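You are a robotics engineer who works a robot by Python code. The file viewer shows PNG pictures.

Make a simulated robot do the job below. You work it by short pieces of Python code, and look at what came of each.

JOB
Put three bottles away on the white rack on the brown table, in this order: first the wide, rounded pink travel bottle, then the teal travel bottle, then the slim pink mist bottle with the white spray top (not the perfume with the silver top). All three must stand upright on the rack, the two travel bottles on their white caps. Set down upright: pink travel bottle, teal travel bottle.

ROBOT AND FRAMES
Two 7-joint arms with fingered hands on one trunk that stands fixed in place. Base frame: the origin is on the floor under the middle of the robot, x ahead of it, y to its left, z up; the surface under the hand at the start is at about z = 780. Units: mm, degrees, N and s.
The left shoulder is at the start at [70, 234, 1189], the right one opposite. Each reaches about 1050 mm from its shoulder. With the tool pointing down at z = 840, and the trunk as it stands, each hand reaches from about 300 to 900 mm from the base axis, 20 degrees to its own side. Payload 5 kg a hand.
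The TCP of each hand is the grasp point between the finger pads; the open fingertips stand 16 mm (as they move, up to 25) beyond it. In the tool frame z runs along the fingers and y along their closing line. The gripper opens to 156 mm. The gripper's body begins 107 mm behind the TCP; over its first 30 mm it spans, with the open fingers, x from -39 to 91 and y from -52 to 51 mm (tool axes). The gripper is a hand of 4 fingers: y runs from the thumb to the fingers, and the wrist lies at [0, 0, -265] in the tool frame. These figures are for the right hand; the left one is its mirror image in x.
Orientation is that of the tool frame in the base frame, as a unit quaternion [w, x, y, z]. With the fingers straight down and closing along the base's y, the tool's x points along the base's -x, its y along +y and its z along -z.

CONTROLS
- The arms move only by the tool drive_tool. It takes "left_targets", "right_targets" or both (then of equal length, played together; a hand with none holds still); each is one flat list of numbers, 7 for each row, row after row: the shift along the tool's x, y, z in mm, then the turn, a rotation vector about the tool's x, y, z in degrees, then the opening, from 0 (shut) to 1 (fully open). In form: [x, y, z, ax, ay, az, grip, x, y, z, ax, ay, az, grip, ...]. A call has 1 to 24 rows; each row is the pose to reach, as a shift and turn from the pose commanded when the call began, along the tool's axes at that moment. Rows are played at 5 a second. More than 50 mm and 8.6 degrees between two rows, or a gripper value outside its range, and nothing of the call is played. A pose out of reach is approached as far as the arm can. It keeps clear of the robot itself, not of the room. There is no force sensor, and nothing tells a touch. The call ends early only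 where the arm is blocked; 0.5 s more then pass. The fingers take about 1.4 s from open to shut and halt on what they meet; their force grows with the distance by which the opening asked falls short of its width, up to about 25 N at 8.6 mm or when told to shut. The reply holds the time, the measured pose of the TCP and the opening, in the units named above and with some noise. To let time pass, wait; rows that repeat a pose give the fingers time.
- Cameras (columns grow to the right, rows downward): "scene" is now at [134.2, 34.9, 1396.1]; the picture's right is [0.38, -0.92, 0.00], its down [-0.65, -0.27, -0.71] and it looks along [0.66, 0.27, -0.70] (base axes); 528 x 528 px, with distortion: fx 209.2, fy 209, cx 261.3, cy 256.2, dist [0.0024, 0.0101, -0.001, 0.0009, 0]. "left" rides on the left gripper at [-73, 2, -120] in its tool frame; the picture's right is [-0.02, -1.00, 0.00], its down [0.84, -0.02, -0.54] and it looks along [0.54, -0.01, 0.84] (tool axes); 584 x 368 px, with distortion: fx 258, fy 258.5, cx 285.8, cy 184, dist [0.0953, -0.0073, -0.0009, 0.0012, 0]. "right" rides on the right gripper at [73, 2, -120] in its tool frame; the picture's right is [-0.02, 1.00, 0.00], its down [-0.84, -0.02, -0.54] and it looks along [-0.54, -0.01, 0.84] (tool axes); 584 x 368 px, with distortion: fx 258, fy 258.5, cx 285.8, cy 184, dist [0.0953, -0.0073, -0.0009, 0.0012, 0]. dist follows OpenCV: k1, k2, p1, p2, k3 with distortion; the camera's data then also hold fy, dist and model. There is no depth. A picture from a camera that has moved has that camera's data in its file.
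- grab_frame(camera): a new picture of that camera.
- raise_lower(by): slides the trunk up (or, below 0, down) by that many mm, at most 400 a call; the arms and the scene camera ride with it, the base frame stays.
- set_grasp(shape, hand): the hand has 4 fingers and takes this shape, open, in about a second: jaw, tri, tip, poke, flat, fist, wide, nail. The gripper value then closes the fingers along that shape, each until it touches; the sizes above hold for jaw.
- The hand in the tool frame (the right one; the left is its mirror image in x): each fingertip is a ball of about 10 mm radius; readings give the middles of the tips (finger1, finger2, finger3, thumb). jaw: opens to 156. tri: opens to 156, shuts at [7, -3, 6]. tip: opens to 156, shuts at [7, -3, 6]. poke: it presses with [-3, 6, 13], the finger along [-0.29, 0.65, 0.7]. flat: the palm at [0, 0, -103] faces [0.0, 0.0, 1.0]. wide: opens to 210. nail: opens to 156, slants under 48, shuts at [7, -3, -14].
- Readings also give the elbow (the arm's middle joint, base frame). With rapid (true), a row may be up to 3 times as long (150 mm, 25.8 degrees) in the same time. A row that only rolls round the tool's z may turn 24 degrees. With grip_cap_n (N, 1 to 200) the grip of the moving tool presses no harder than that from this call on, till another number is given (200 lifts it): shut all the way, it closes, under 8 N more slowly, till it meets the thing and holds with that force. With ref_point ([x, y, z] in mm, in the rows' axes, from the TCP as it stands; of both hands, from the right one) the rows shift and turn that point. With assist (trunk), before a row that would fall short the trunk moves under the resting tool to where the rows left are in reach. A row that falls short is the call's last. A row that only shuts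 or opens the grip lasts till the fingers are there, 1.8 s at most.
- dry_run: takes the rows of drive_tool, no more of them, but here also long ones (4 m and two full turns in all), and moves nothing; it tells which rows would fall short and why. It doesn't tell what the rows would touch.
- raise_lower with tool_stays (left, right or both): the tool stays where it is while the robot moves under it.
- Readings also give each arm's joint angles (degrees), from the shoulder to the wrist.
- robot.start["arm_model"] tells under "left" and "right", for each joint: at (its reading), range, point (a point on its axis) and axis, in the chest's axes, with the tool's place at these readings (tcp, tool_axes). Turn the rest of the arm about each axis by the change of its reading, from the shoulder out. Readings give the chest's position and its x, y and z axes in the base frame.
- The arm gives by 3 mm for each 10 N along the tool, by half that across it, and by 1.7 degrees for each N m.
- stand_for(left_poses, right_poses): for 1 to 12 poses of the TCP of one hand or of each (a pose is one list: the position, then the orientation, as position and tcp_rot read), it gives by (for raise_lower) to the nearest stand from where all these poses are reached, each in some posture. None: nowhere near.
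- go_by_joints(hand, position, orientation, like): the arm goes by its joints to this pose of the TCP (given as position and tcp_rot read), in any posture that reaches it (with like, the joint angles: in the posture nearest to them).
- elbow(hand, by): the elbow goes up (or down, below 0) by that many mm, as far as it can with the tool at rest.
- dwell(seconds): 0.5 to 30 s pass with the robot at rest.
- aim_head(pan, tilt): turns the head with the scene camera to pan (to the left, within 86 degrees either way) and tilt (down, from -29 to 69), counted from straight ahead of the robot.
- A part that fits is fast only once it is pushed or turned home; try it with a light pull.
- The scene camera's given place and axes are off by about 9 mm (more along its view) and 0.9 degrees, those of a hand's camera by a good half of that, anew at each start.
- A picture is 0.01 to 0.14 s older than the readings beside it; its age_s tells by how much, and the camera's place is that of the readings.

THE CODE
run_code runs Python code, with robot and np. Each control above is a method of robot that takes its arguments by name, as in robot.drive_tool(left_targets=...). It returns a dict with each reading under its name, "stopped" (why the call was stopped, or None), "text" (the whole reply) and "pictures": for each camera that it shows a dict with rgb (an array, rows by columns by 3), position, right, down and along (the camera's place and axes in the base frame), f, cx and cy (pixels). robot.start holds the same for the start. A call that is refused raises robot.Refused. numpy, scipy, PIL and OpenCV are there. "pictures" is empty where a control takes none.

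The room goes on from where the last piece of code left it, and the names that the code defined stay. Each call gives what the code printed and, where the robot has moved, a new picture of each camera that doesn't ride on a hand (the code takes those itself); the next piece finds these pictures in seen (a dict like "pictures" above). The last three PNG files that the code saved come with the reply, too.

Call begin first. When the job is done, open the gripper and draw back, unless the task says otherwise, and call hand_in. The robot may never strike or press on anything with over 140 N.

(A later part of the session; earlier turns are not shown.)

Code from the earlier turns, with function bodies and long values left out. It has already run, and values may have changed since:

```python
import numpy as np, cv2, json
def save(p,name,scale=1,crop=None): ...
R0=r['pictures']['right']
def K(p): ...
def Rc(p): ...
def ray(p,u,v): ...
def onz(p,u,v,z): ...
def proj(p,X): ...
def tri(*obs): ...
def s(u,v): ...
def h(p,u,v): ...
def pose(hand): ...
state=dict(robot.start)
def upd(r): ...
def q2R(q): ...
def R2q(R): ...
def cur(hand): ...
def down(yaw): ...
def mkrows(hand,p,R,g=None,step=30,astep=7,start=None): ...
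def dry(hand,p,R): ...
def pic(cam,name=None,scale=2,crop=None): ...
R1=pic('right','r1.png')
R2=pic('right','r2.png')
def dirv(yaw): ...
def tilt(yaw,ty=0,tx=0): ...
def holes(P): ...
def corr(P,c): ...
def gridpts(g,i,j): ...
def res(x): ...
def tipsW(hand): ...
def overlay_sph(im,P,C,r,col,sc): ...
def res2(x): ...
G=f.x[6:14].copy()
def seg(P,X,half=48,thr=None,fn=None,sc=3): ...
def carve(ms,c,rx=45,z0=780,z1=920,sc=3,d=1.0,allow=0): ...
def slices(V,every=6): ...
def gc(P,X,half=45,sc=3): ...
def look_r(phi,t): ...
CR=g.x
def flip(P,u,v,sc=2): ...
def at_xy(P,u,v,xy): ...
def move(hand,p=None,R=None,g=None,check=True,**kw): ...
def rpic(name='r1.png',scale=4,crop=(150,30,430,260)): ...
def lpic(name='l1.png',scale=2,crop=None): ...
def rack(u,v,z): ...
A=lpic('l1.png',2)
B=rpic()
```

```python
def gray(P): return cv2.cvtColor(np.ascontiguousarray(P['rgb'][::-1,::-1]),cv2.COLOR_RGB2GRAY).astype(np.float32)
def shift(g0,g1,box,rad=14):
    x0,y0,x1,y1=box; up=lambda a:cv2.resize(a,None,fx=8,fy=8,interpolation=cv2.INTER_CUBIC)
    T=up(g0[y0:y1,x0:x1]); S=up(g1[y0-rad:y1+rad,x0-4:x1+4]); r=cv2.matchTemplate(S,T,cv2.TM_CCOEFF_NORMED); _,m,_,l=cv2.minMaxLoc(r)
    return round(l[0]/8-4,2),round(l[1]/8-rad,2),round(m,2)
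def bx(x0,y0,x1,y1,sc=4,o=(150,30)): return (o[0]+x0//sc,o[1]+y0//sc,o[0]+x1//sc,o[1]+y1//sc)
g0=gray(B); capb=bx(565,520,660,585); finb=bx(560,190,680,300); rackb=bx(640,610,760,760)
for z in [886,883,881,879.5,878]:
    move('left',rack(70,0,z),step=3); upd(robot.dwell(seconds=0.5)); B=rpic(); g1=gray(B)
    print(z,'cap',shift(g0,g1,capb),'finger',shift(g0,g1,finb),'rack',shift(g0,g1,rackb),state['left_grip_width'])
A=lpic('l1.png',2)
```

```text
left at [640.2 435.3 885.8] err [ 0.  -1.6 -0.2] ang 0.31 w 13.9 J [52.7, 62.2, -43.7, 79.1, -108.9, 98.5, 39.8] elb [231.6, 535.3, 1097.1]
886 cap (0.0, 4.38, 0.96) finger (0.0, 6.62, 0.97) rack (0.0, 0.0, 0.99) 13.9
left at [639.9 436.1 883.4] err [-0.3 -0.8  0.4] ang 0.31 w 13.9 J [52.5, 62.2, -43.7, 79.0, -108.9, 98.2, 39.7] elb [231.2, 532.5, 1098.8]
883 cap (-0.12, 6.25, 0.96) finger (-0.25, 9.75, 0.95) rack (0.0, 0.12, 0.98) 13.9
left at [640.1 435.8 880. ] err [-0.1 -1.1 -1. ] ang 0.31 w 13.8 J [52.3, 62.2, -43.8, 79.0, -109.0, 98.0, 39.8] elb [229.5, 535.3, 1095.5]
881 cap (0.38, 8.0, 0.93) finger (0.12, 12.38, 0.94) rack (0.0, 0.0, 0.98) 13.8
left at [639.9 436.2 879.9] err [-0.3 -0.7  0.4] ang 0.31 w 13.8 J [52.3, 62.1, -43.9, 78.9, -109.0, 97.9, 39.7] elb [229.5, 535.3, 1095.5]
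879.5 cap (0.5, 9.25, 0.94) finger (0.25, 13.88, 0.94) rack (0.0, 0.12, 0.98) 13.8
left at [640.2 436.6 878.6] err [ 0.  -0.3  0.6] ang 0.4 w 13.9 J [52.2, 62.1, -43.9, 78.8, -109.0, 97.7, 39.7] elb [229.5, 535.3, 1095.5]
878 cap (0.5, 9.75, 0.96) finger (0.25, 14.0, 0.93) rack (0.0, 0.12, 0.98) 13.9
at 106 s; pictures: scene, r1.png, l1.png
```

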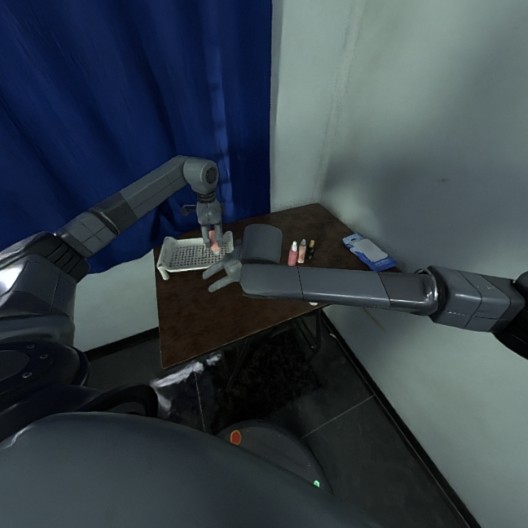

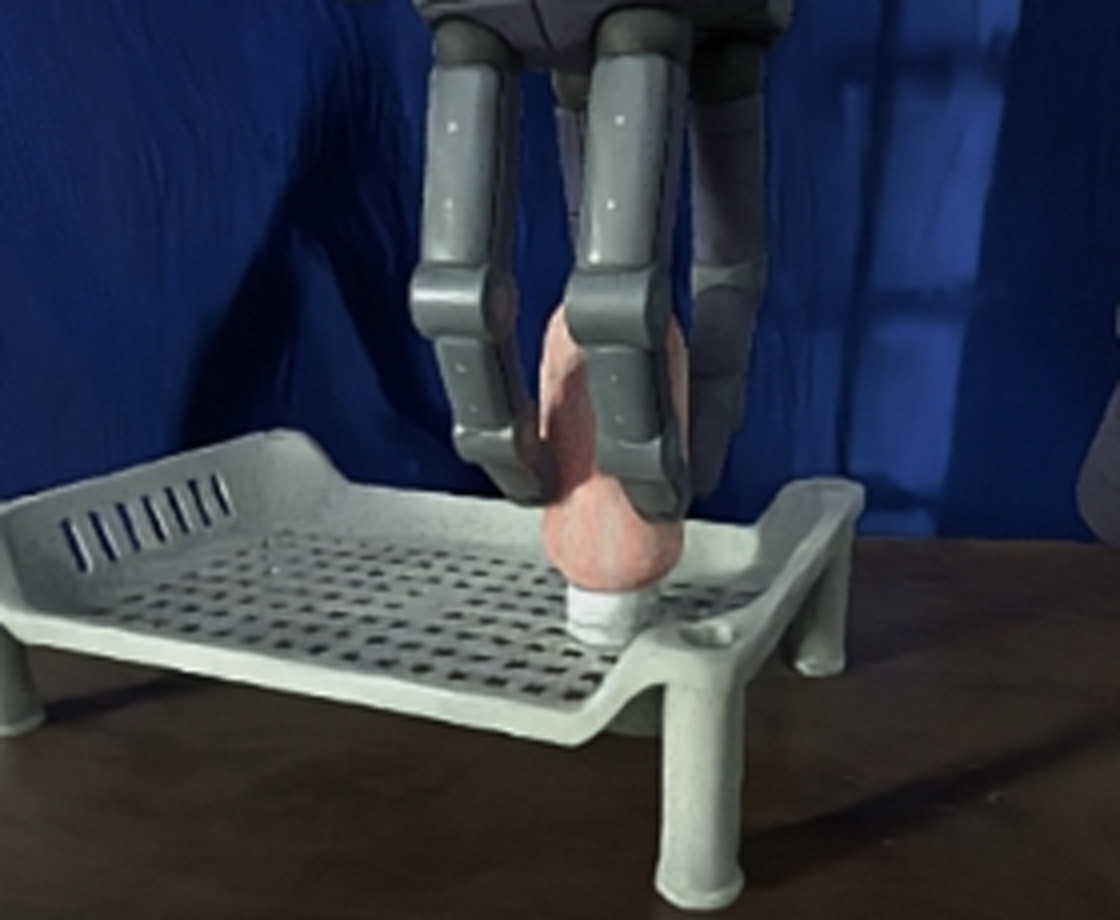

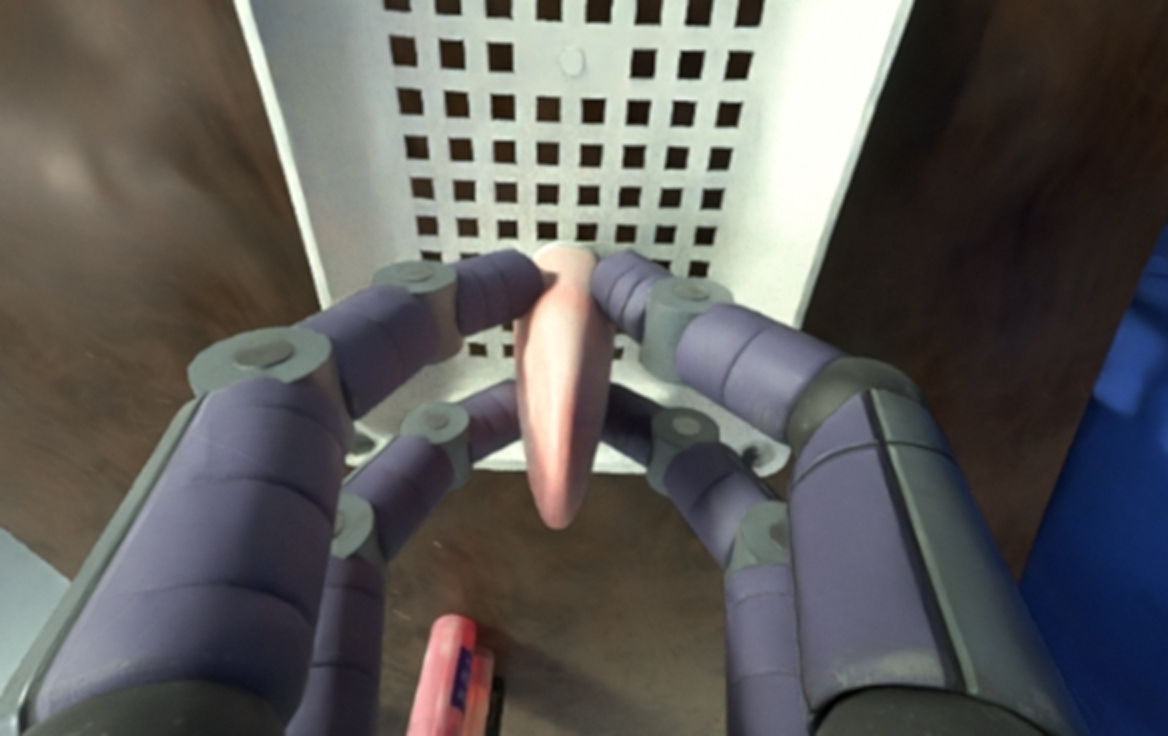

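```python
for z in [877,878.7]:
    move('left',rack(70,0,z),step=3); upd(robot.dwell(seconds=0.5)); B=rpic(); g1=gray(B)
    print(z,'cap',shift(g0,g1,capb,18),'finger',shift(g0,g1,finb,20),'rack',shift(g0,g1,rackb),state['left_grip_width'])
```

```text
left at [640.1 436.7 878.5] err [-0.1 -0.2  1.5] ang 0.4 w 13.9 J [52.2, 62.1, -43.9, 78.8, -109.0, 97.7, 39.6] elb [229.5, 535.3, 1095.5]
877 cap (0.5, 9.75, 0.95) finger (0.12, 15.0, 0.93) rack (0.12, 0.12, 0.98) 13.9
left at [640.2 436.8 878.6] err [ 0.  -0.1 -0.1] ang 0.31 w 13.9 J [52.2, 62.1, -43.9, 78.8, -109.0, 97.8, 39.6] elb [229.5, 535.3, 1095.5]
878.7 cap (0.62, 9.5, 0.94) finger (0.0, 14.62, 0.94) rack (0.0, 0.12, 0.98) 14.4
at 108 s; pictures: scene, r1.png
```

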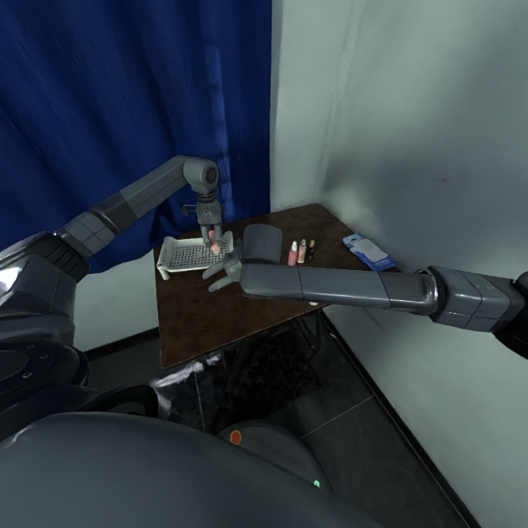

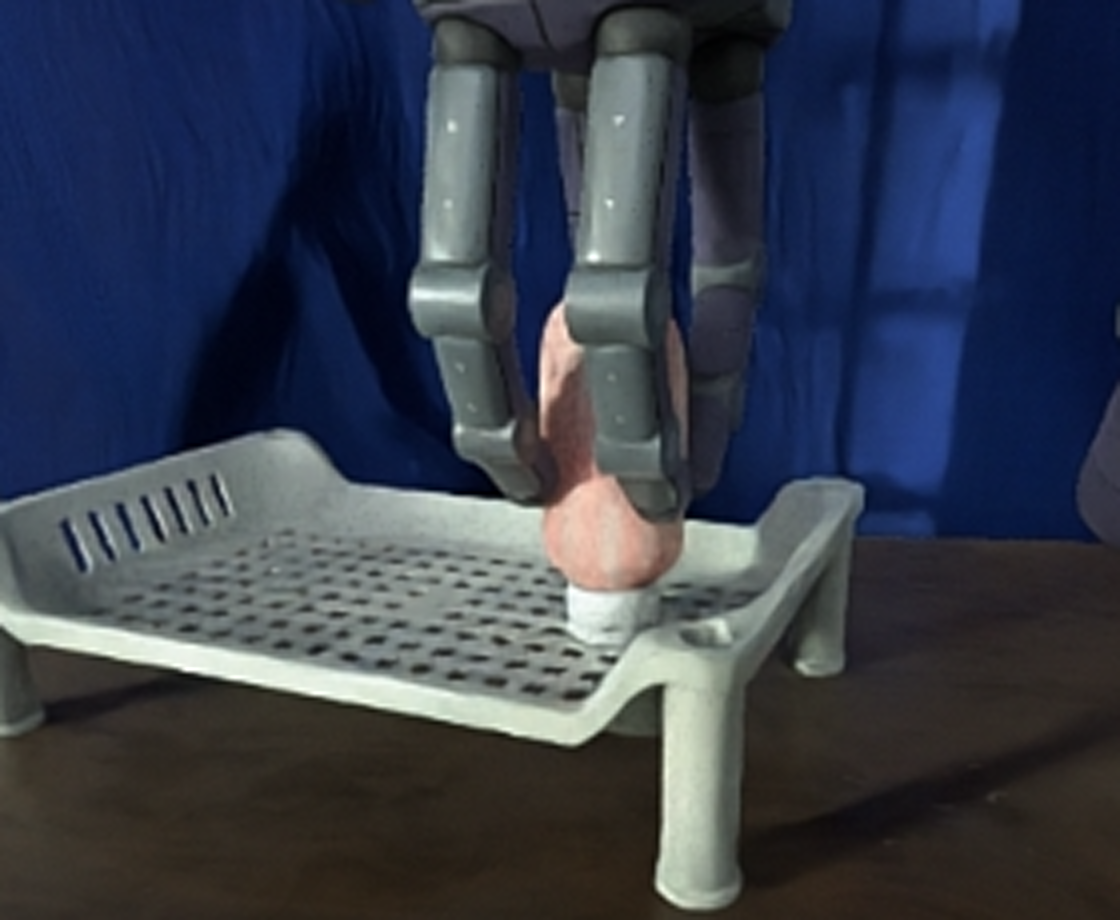

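```python
for g in [0.12,0.16,0.22]:
    move('left',g=g)
upd(robot.dwell(seconds=1)); A=lpic('l0.png',3,(150,80,430,300))
move('left',g=0.42); upd(robot.dwell(seconds=0.5))
A=lpic('l1.png',3,(150,80,430,300)); B=rpic()
```

```text
left at [640.3 436.9 879.1] err [0.1 0.  0.4] ang 0.31 w 17.5 J [52.3, 62.1, -43.9, 78.8, -109.0, 97.8, 39.6] elb [229.5, 535.3, 1095.5]
left at [640.6 436.6 879.4] err [ 0.4 -0.3  0.7] ang 0.31 w 24.3 J [52.3, 62.1, -43.9, 78.8, -109.0, 97.8, 39.6] elb [229.5, 535.3, 1095.5]
left at [640.6 436.6 879.3] err [ 0.4 -0.3  0.6] ang 0.31 w 33.7 J [52.3, 62.1, -43.9, 78.8, -109.0, 97.8, 39.6] elb [229.5, 535.3, 1095.5]
left at [640.6 436.6 879.3] err [ 0.4 -0.3  0.6] ang 0.31 w 64.4 J [52.3, 62.1, -43.9, 78.8, -109.0, 97.8, 39.6] elb [229.5, 535.3, 1095.5]
at 113 s; pictures: scene, l0.png, l1.png, r1.png
```

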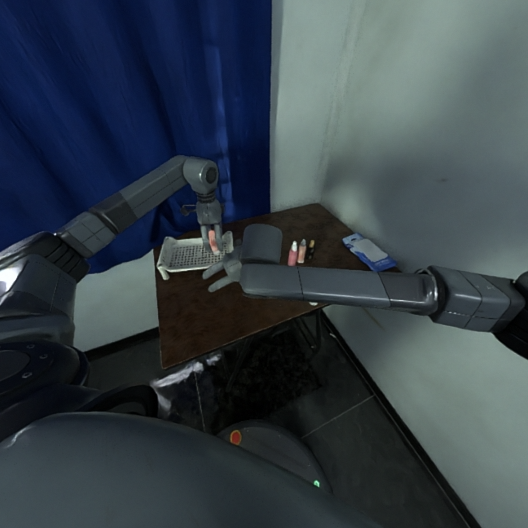

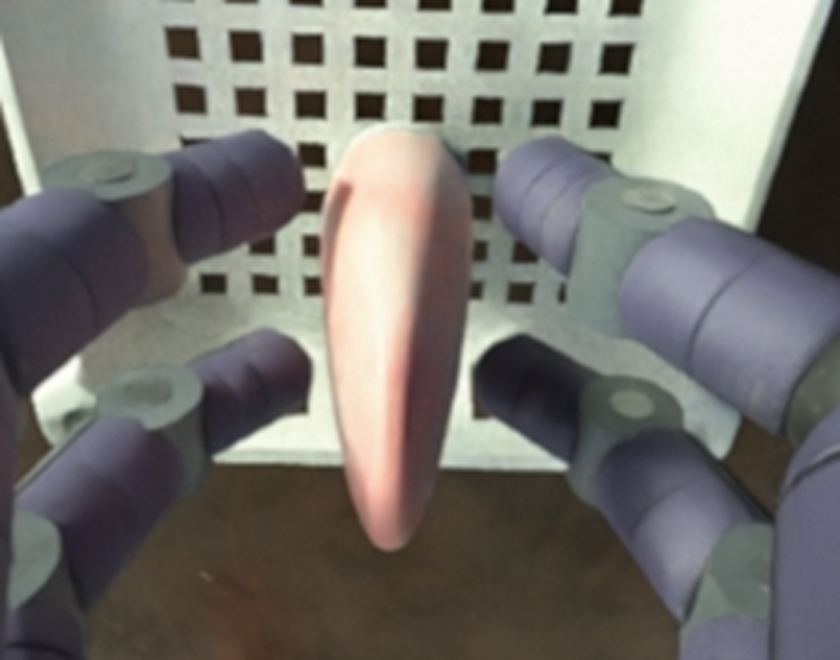

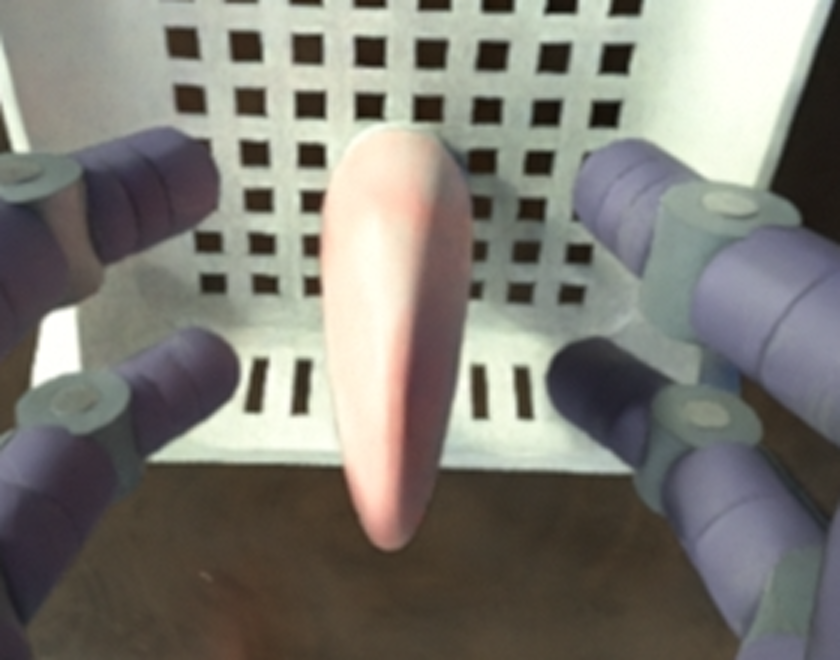

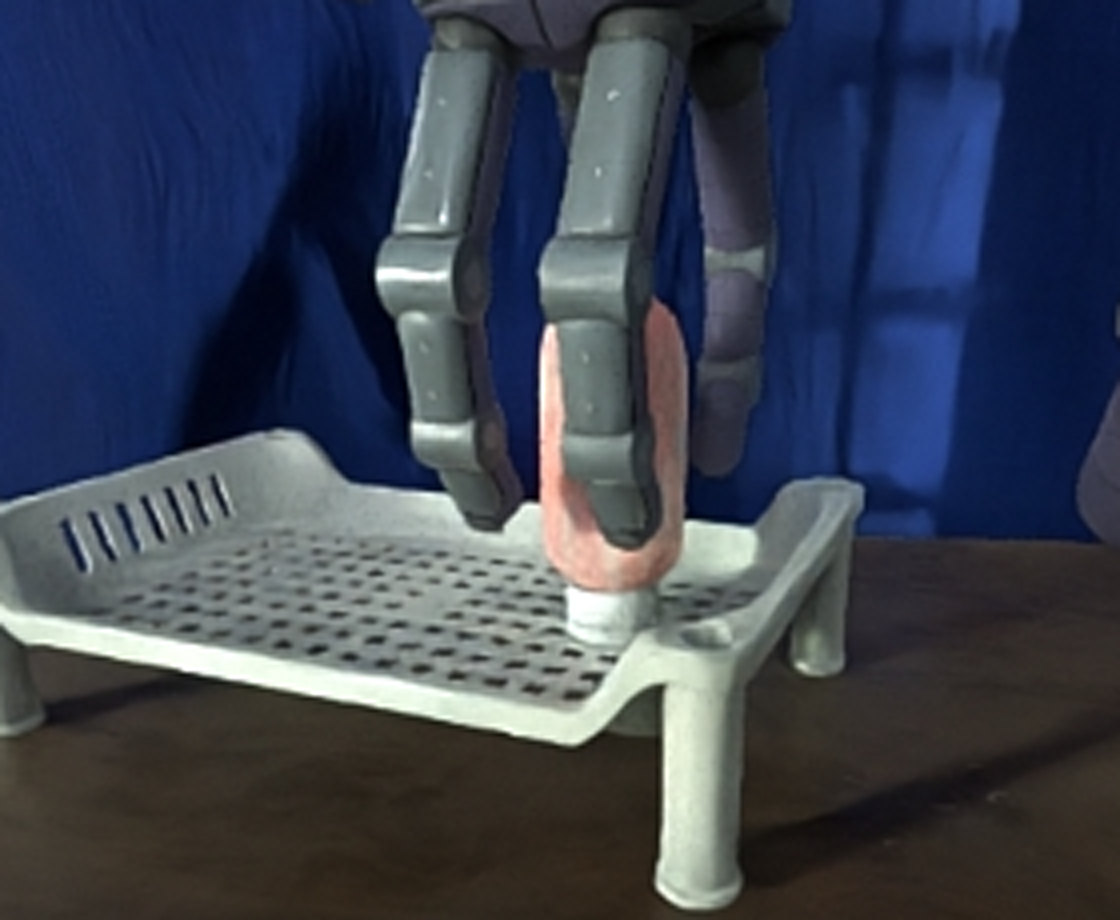

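```python
move('left',rack(70,0,1030),step=15)
B=rpic('r0.png')
move('right',[440,150,990],look_r(55,25))
move('right',[430,-20,990],look_r(30,15),hold=1); upd(robot.dwell(seconds=0.5))
T1=rpic('r1.png',2,None)
dry('right',[460,-110,885],look_r(48,40))
```

```text
left at [ 641.   438.6 1029.7] err [ 0.8  1.7 -0.3] ang 0.31 w 64.5 J [70.8, 61.8, -48.2, 76.8, -105.6, 111.5, 39.9] elb [254.2, 530.8, 1149.0]
right at [438.3 150.  989.2] err [-1.7  0.  -0.8] ang 0.53 w 156.1 J [91.6, 29.1, -88.7, 134.5, 72.3, -74.5, -36.7] elb [394.8, -375.8, 1199.3]
right at [429.6 -17.6 989.1] err [-0.4  2.4 -0.9] ang 0.48 w 156.1 J [169.4, 15.4, -136.6, 143.7, 136.5, -30.7, -43.4] elb [155.5, -304.7, 1523.0]
right hand would fall short: row 1 (row 1: joint 1, 4 at its end (1 is at the shoulder); short by 142.0 mm and 31.0 degrees; another posture of the arm reaches the last pose; with assist the robot looks for a place from which the rows are in reach)
right fingertips at the last pose, as now bent (base frame): [[386.0, -60.0, 864.0], [408.0, -35.0, 892.0], [537.0, -152.0, 892.0], [514.0, -177.0, 863.0]]
at 122 s; pictures: scene, r0.png, r1.png
```

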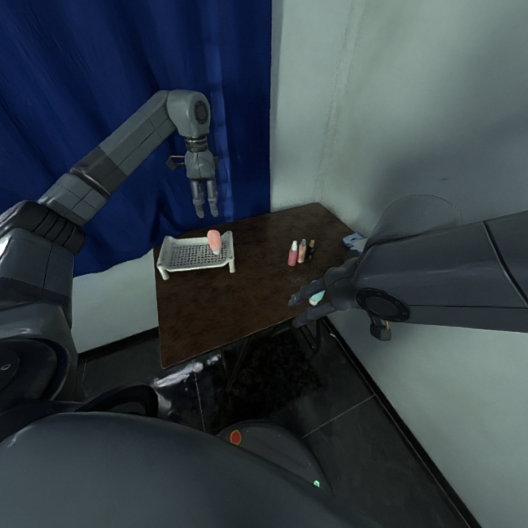

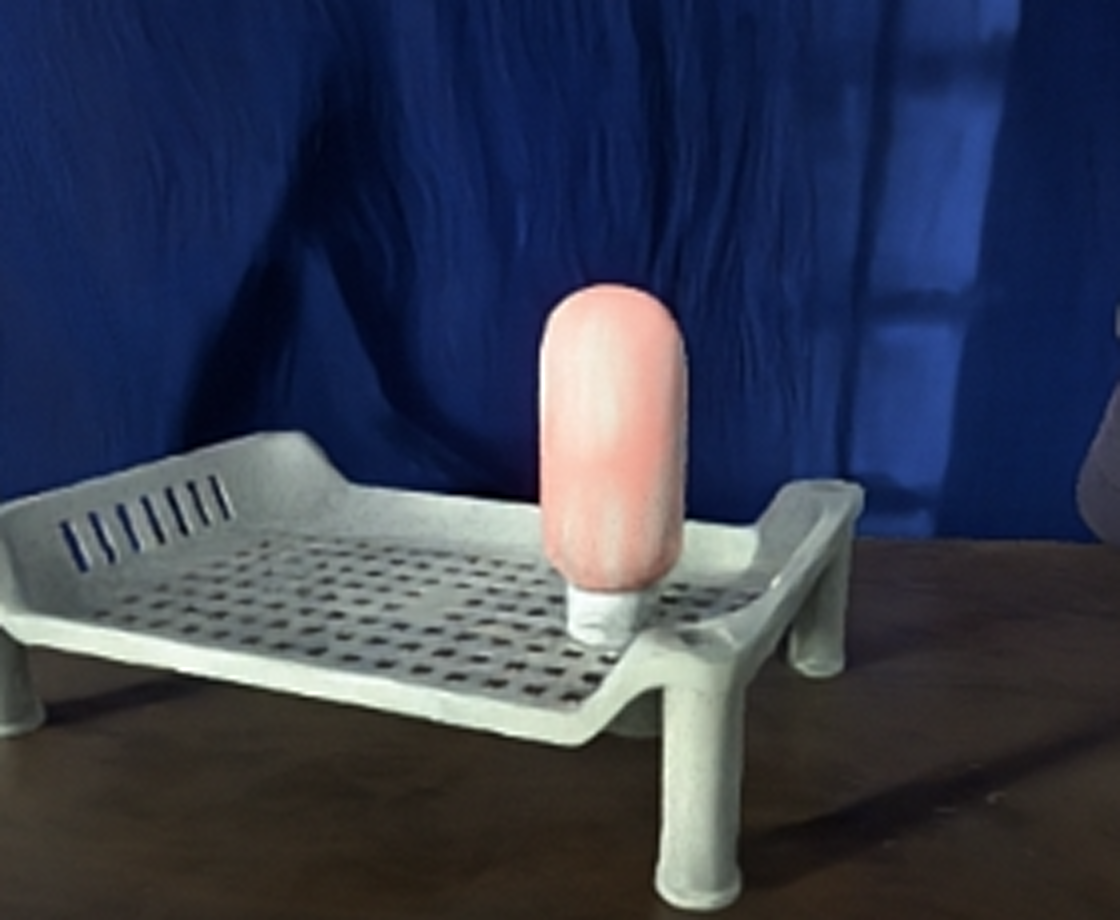

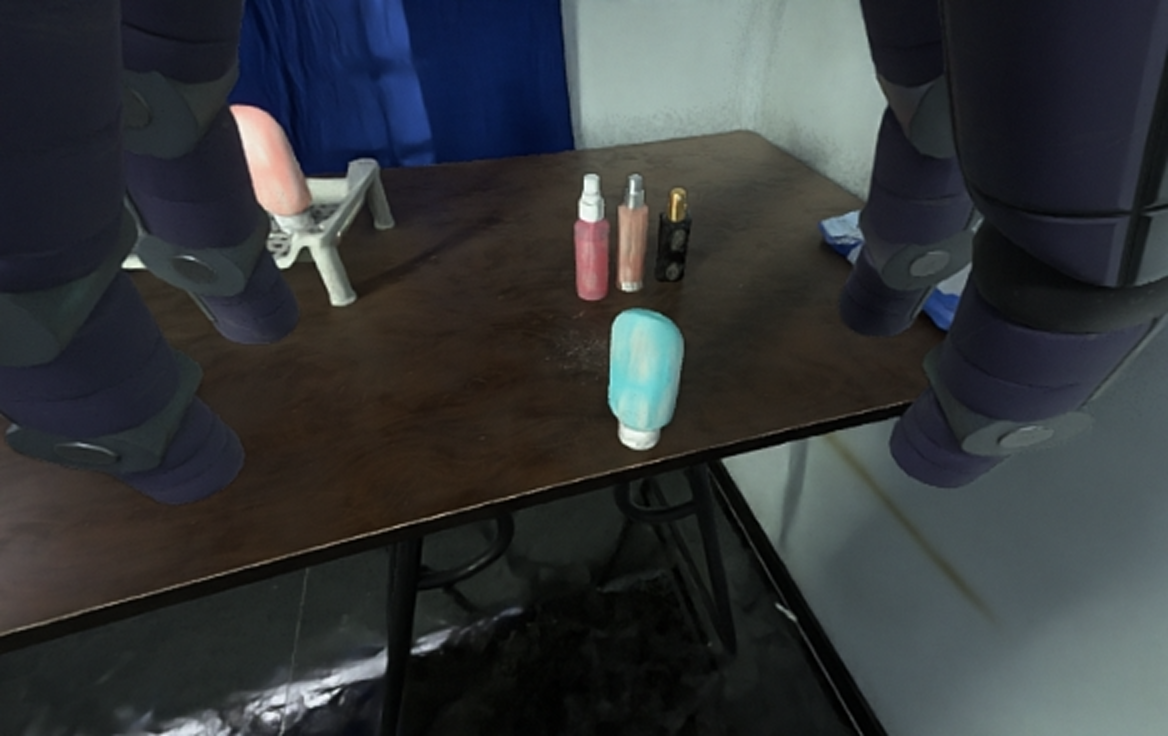

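```python
move('right',[530,-100,1000],look_r(60,10),hold=1); upd(robot.dwell(seconds=0.5))
T2=rpic('r0.png',2,None)
if state['right_elbow'][2]>1250:
    r=upd(robot.elbow(hand='right',by=float(1200-state['right_elbow'][2]))); print(r['right_joint angles'],r['right_elbow'],r['right_position'])
dry('right',[520,-150,885],look_r(70,38))
```

```text
right at [527.1 -98.9 996.5] err [-2.9  1.1 -3.5] ang 0.2 w 156.1 J [139.8, 47.2, -129.0, 129.0, 115.2, -62.3, -83.0] elb [253.4, -474.0, 1374.5]
[89.9, 57.1, -80.2, 130.0, 93.9, -87.6, -76.5] [290.1, -510.7, 1195.9] [529.3, -98.7, 998.5]
every row is in reach
right fingertips at the last pose, as now bent (base frame): [[432.0, -132.0, 864.0], [444.0, -99.0, 891.0], [607.0, -159.0, 891.0], [596.0, -192.0, 864.0]]
at 127 s; pictures: scene, r0.png
```

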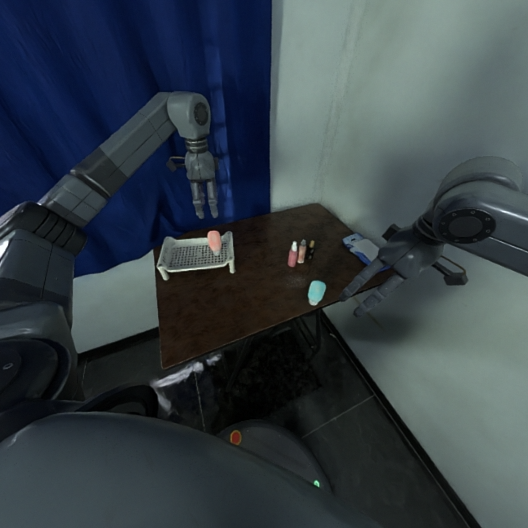

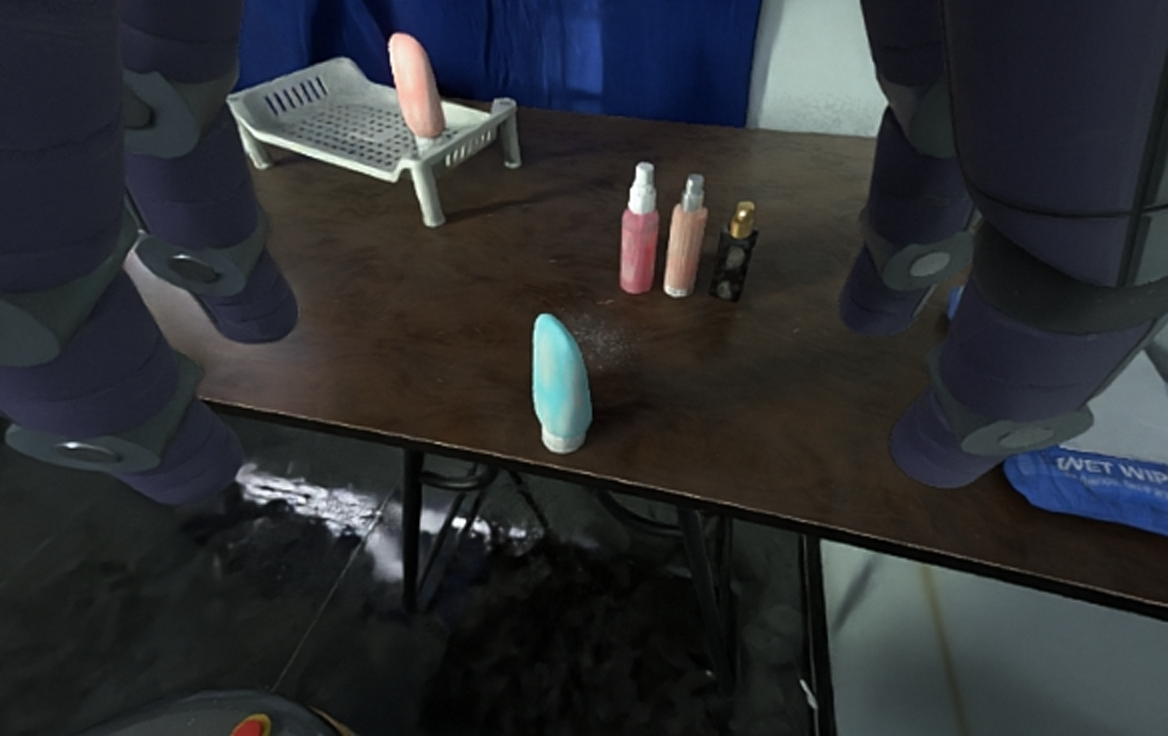

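```python
move('right',[520,-160,885],look_r(70,38),hold=1); upd(robot.dwell(seconds=0.5))
T3=rpic('r0.png',4)
move('left',[600,200,1030],down(285))
move('left',[580,110,1000],down(270),hold=1); upd(robot.dwell(seconds=0.5)); T4=lpic('l0.png')
move('left',[580,30,970],down(270),hold=1); upd(robot.dwell(seconds=0.5)); T5=lpic('l1.png')
```

```text
right at [ 518.2 -158.4  882.2] err [-1.8  1.6 -2.8] ang 0.38 w 156.1 J [70.3, 85.1, -84.0, 136.6, 93.8, -45.9, -114.5] elb [129.8, -581.3, 1177.4]
left at [ 599.4  198.6 1030.9] err [-0.6 -1.4  0.9] ang 0.35 w 64.7 J [82.5, 50.7, -66.5, 92.9, -94.4, 108.0, 55.4] elb [314.1, 484.0, 1164.9]
left at [579.  109.9 999.7] err [-1.  -0.1 -0.3] ang 0.2 w 64.7 J [80.8, 42.3, -68.6, 95.1, -95.6, 105.6, 50.7] elb [352.2, 446.9, 1152.7]
left at [580.1  29.7 970.2] err [ 0.1 -0.3  0.2] ang 0.14 w 64.7 J [80.0, 31.9, -71.4, 90.7, -98.5, 103.1, 56.4] elb [378.4, 393.6, 1143.4]
at 135 s; pictures: scene, r0.png, l0.png, l1.png
```

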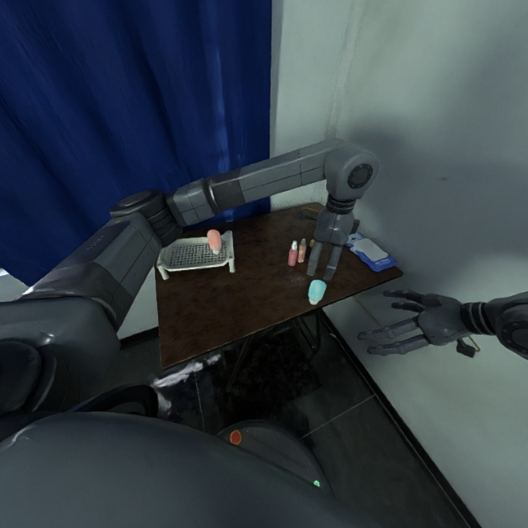

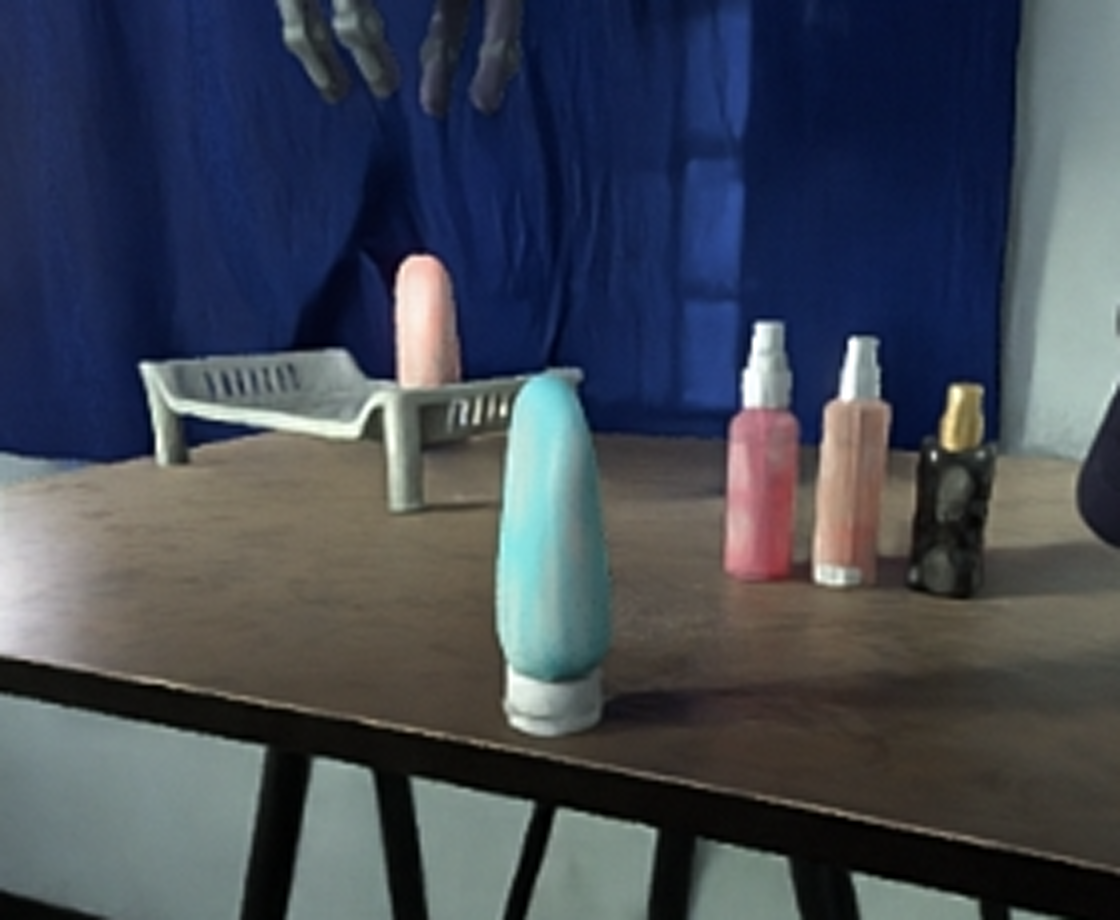

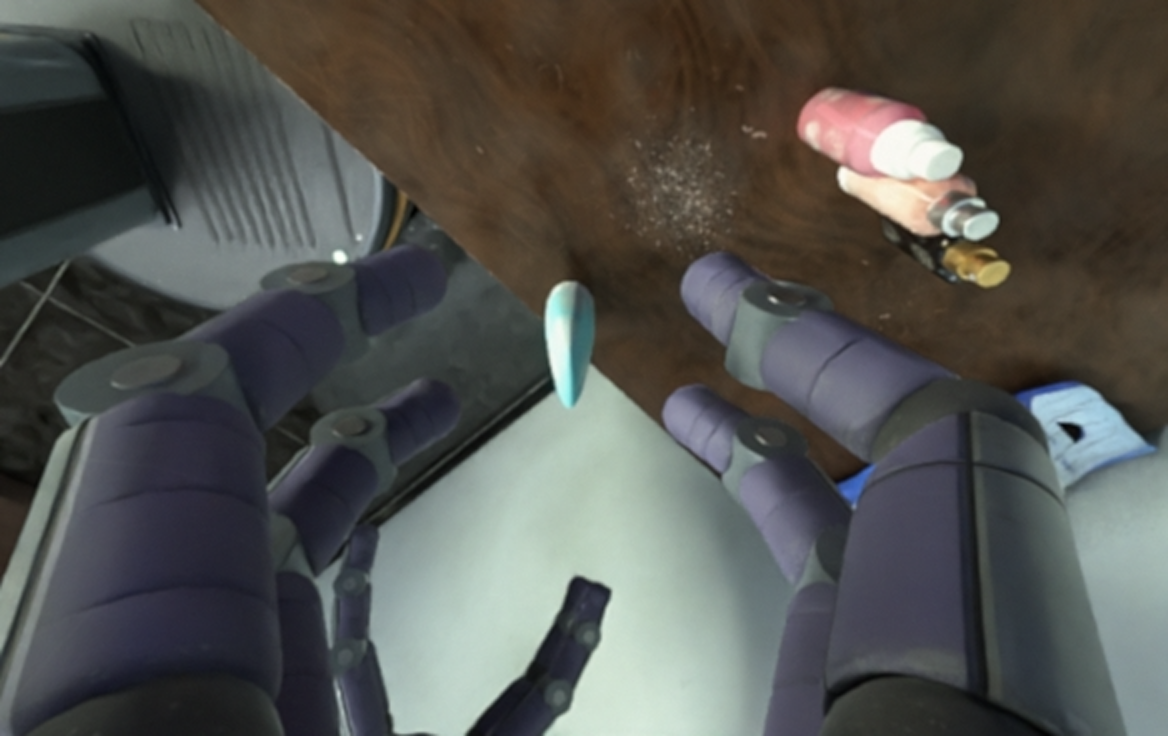

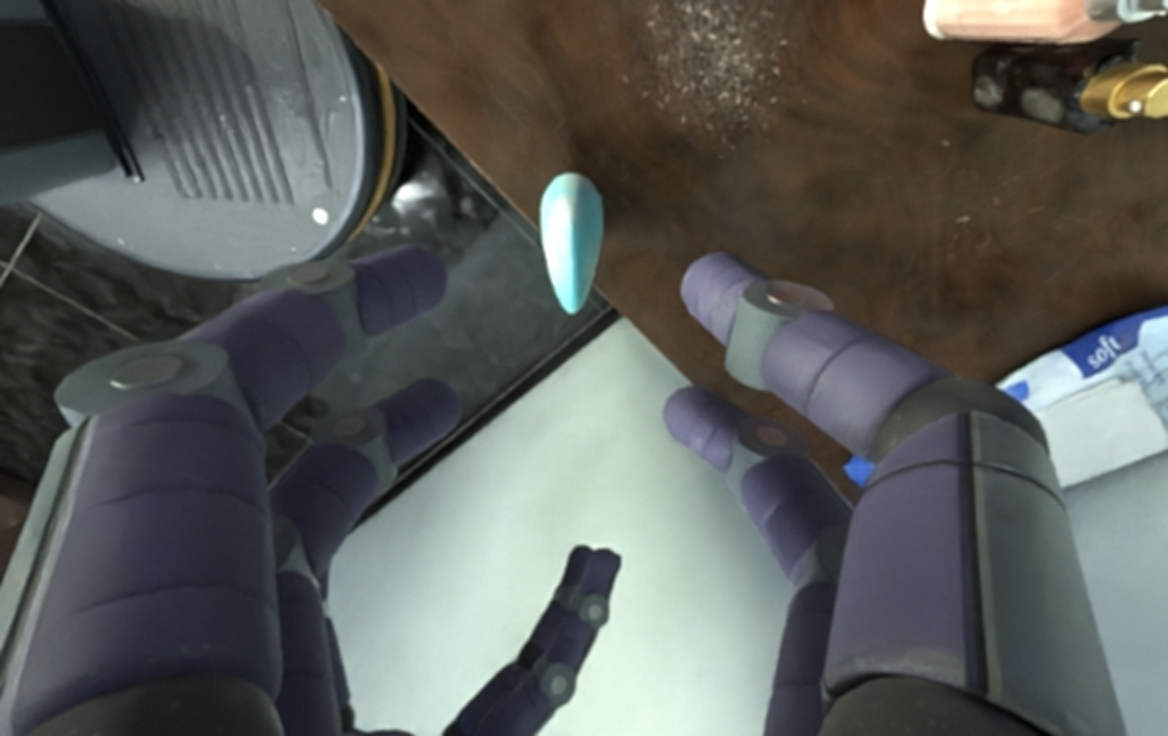

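```python
TV=[corr(R0,CR),corr(R2,CR),T1,T2,T3,T4,T5]
ms=[];tiles=[]
for k,P in enumerate(TV):
    X=[581,20,840]; u,v=proj(P,X)[0]
    if k==4: fn=lambda im:(im[...,1]>im[...,0]+12)&(im[...,1]>70)&(im[...,2]<im[...,1]+25)
    elif k==5: fn=lambda im:((im[...,1]>im[...,0]+25)&(im[...,1]>95)&(im[...,2]>im[...,0]+20))
    else: fn=lambda im:(im[...,1]>115)&(im[...,2]>110)&((im[...,2]>im[...,0]+15)|(im[...,1]>170))
    m=seg(P,X,half=55,fn=fn)
    ms.append((P,m)); im=gc(P,X); cs,_=cv2.findContours(m,cv2.RETR_EXTERNAL,cv2.CHAIN_APPROX_NONE); cv2.drawContours(im,cs,-1,(255,0,0),1)
    u=int(u*3);v=int(v*3); tiles.append(cv2.copyMakeBorder(im,300,300,300,300,cv2.BORDER_CONSTANT)[v+135:v+465,u+135:u+465])
tiles.append(tiles[0]*0)
save(np.vstack([np.hstack(tiles[i:i+4]) for i in (0,4)]),'t.png',1.1)
V=carve([ms[i] for i in (0,1,2,3,4,6)],[581,20],allow=0); slices(V)
def fc(P,u,v,sc=4,o=(150,30)): return (P,583-(o[0]+(u+.5)/sc-.5),367-(o[1]+(v+.5)/sc-.5))
print('mist top',tri(h(corr(R1,CR),672,364),h(corr(R2,CR),778,589),h(T4,941,160),fc(T3,769,323),flip(T2,645,166),flip(T1,592,177)))
print('perf top',tri(h(corr(R1,CR),617,406),h(corr(R2,CR),726,608),h(T4,981,224),fc(T3,863,338),flip(T2,696,178),flip(T1,636,177)))
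```

```text
782.0 [583.9  34.5] az 137.2 long 5.7 short 2.9
788.0 [582.5  27.9] az 98.0 long 19.2 short 12.6
794.0 [580.2  23.2] az 82.5 long 34.5 short 19.4
800.0 [578.7  22.6] az 79.9 long 39.4 short 23.2
806.0 [578.5  22.6] az 82.5 long 42.4 short 25.3
812.0 [578.5  22.9] az 84.0 long 44.5 short 25.6
818.0 [578.4  22.9] az 85.4 long 45.4 short 26.4
824.0 [578.6  22.9] az 86.2 long 45.4 short 27.4
830.0 [578.7  23. ] az 87.0 long 45.4 short 26.6
836.0 [579.  23.] az 87.2 long 45.3 short 26.6
842.0 [579.4  22.9] az 87.5 long 46.2 short 26.4
848.0 [579.6  22.9] az 88.0 long 46.1 short 24.5
854.0 [579.6  22.7] az 89.3 long 45.1 short 23.2
860.0 [579.7  22.3] az 90.5 long 46.0 short 21.0
866.0 [579.7  22. ] az 91.4 long 44.1 short 19.0
872.0 [579.7  22. ] az 92.7 long 44.2 short 17.9
878.0 [579.9  21.8] az 93.9 long 42.2 short 15.9
884.0 [579.9  21.6] az 94.8 long 39.1 short 14.1
890.0 [579.2  20.9] az 97.0 long 28.4 short 11.5
mist top (array([729.3, 141.8, 897.8]), [1.0, 1.1, 1.8, 1.2, 0.1, 1.2])
perf top (array([760.6, 114.7, 891.7]), [1.3, 1.4, 1.4, 1.2, 0.4, 1.1])
at 135 s; pictures: t.png
```

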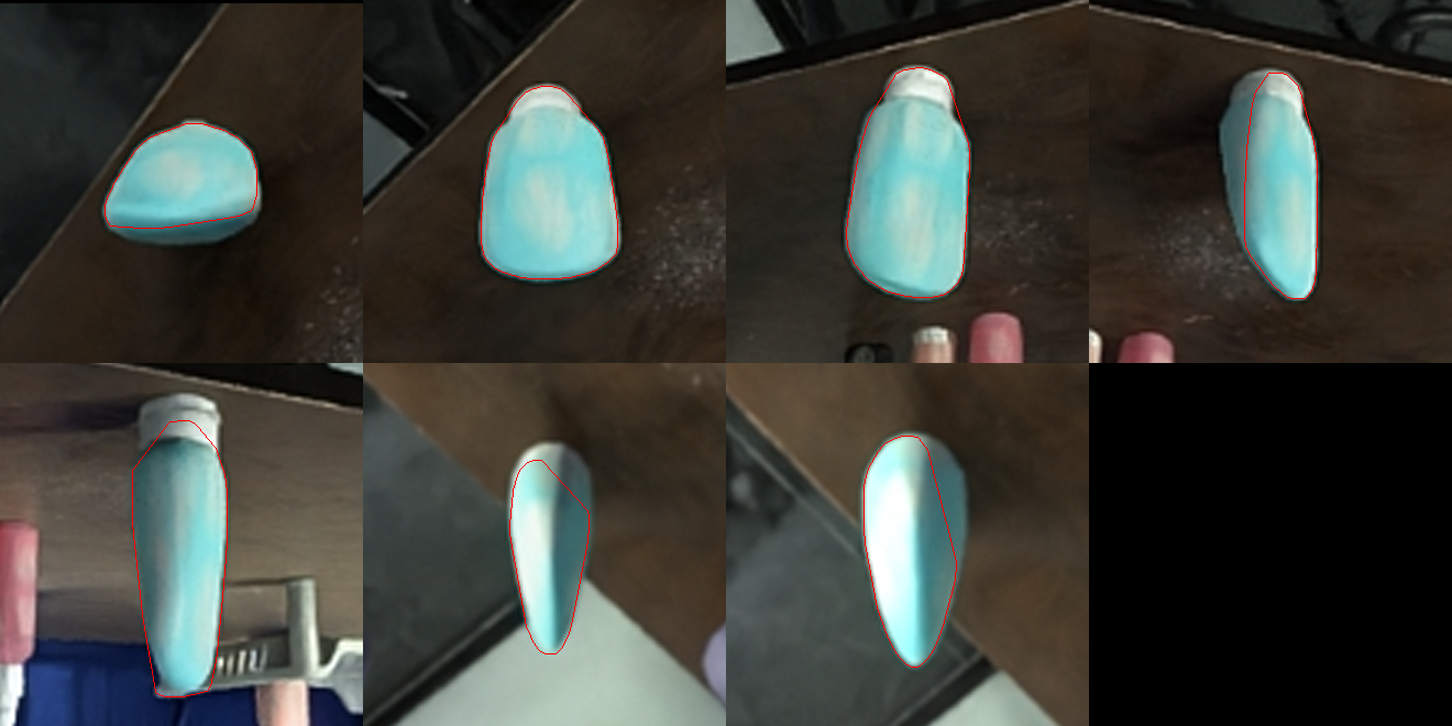

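```python
print(onz(*h(T5,540,222),828),onz(*h(T5,603,222),828),onz(*h(T4,545,325),828),onz(*h(T4,595,325),828))
print('ridge',onz(*h(T5,573,309),884),onz(*h(T5,574,245),884),onz(*h(T4,569,403),884))
Q=corr(R0,CR); print(onz(*h(Q,487,127),875),onz(*h(Q,578,117),875))
move('left',[581.5,22.5,925],down(272),g=0.45,step=15,hold=1); upd(robot.dwell(seconds=0.5))
A=lpic(); B=rpic()
```

```text
[566.104  24.975 828.   ] [598.665  25.939 828.   ] [566.617  26.681 828.   ] [599.283  27.632 828.   ]
ridge [583.876   4.323 884.   ] [583.38   34.097 884.   ] [583.209   6.133 884.   ]
[584.169  -0.521 875.   ] [580.39   44.904 875.   ]
left at [580.9  21.4 924.6] err [-0.6 -1.1 -0.4] ang 0.28 w 69.5 J [77.0, 31.3, -73.4, 90.2, -101.1, 99.7, 58.6] elb [379.3, 388.1, 1124.9]
at 136 s; pictures: scene, l1.png, r1.png
```

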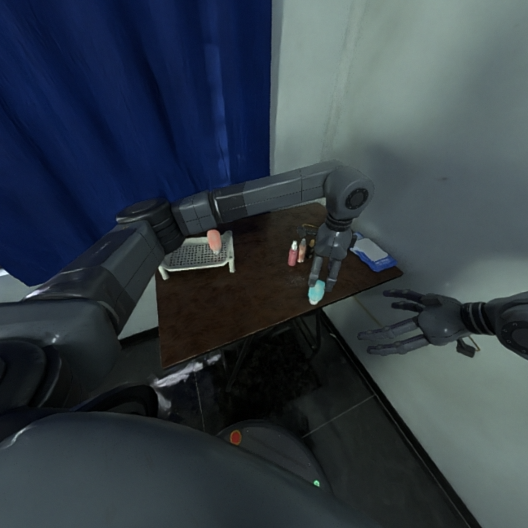

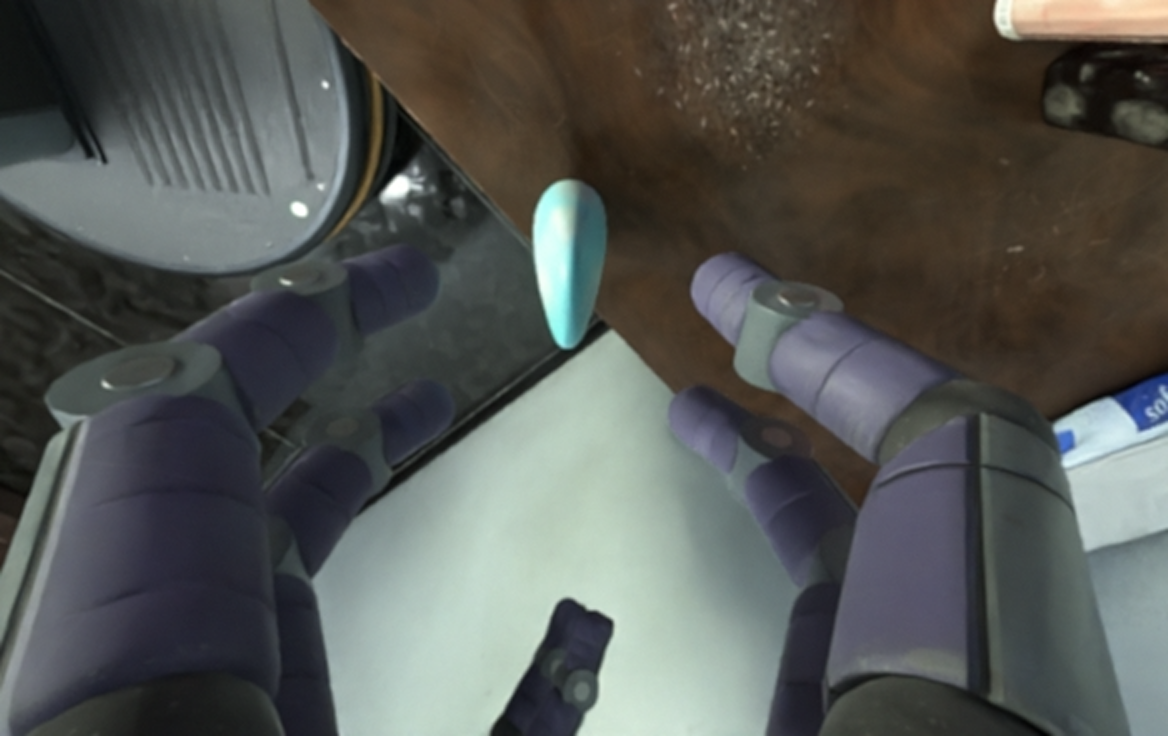

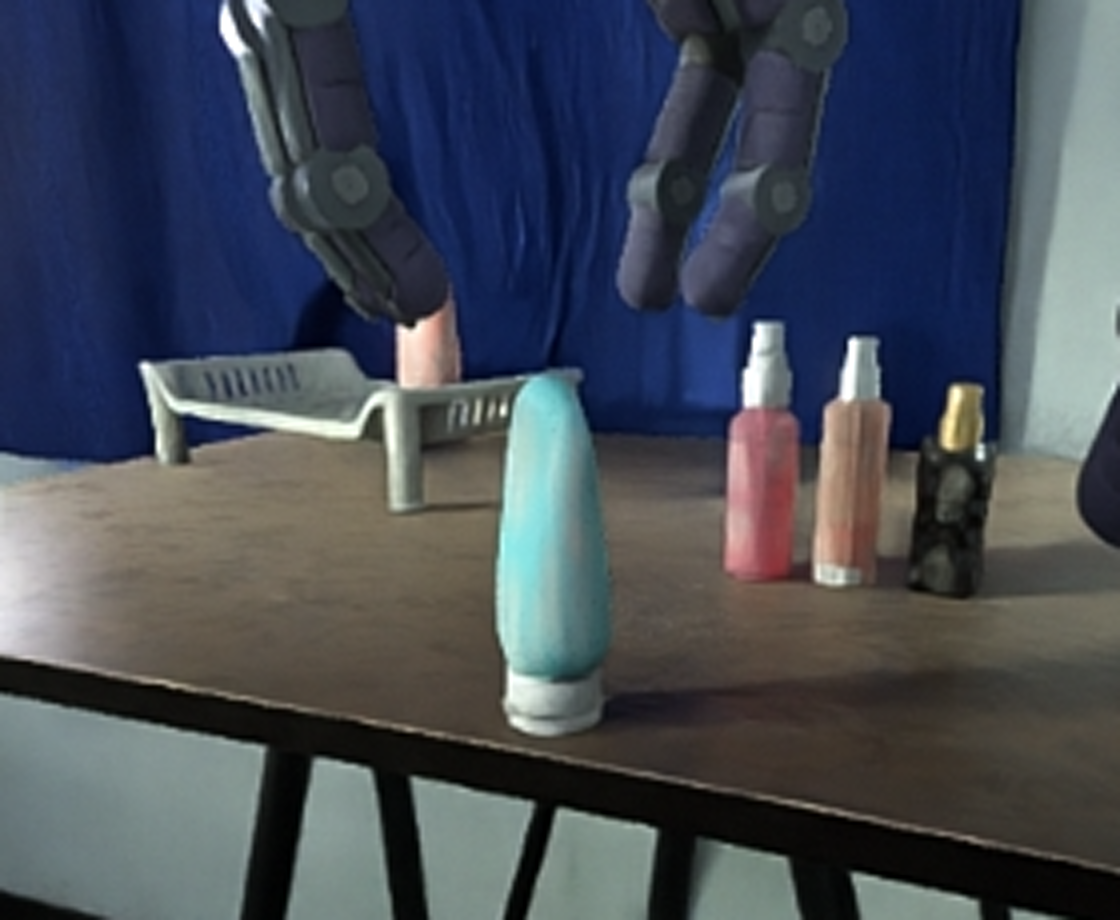

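```python
move('left',[582.1,22.5,925],down(274))
move('left',[582.1,22.5,843],step=12,hold=1)
move('left',g=0.28,grip_cap_n=7); upd(robot.dwell(seconds=0.5))
A=lpic('l1.png',3,(150,80,430,300)); B=rpic()
```

```text
left at [583.1  21.8 924.7] err [ 1.  -0.7 -0.3] ang 0.12 w 69.5 J [76.9, 31.3, -73.4, 90.1, -101.1, 99.6, 60.2] elb [379.3, 388.1, 1124.9]
left at [582.9  20.6 842.2] err [ 0.8 -1.9 -0.8] ang 0.16 w 69.5 J [71.6, 31.4, -76.9, 88.9, -105.6, 93.0, 59.1] elb [372.1, 390.2, 1095.8]
left at [582.7  20.8 842.6] err [ 0.6 -1.7 -0.4] ang 0.12 w 41.5 J [71.6, 31.4, -76.9, 88.9, -105.6, 92.9, 59.2] elb [373.0, 390.6, 1097.6]
at 140 s; pictures: scene, l1.png, r1.png
```

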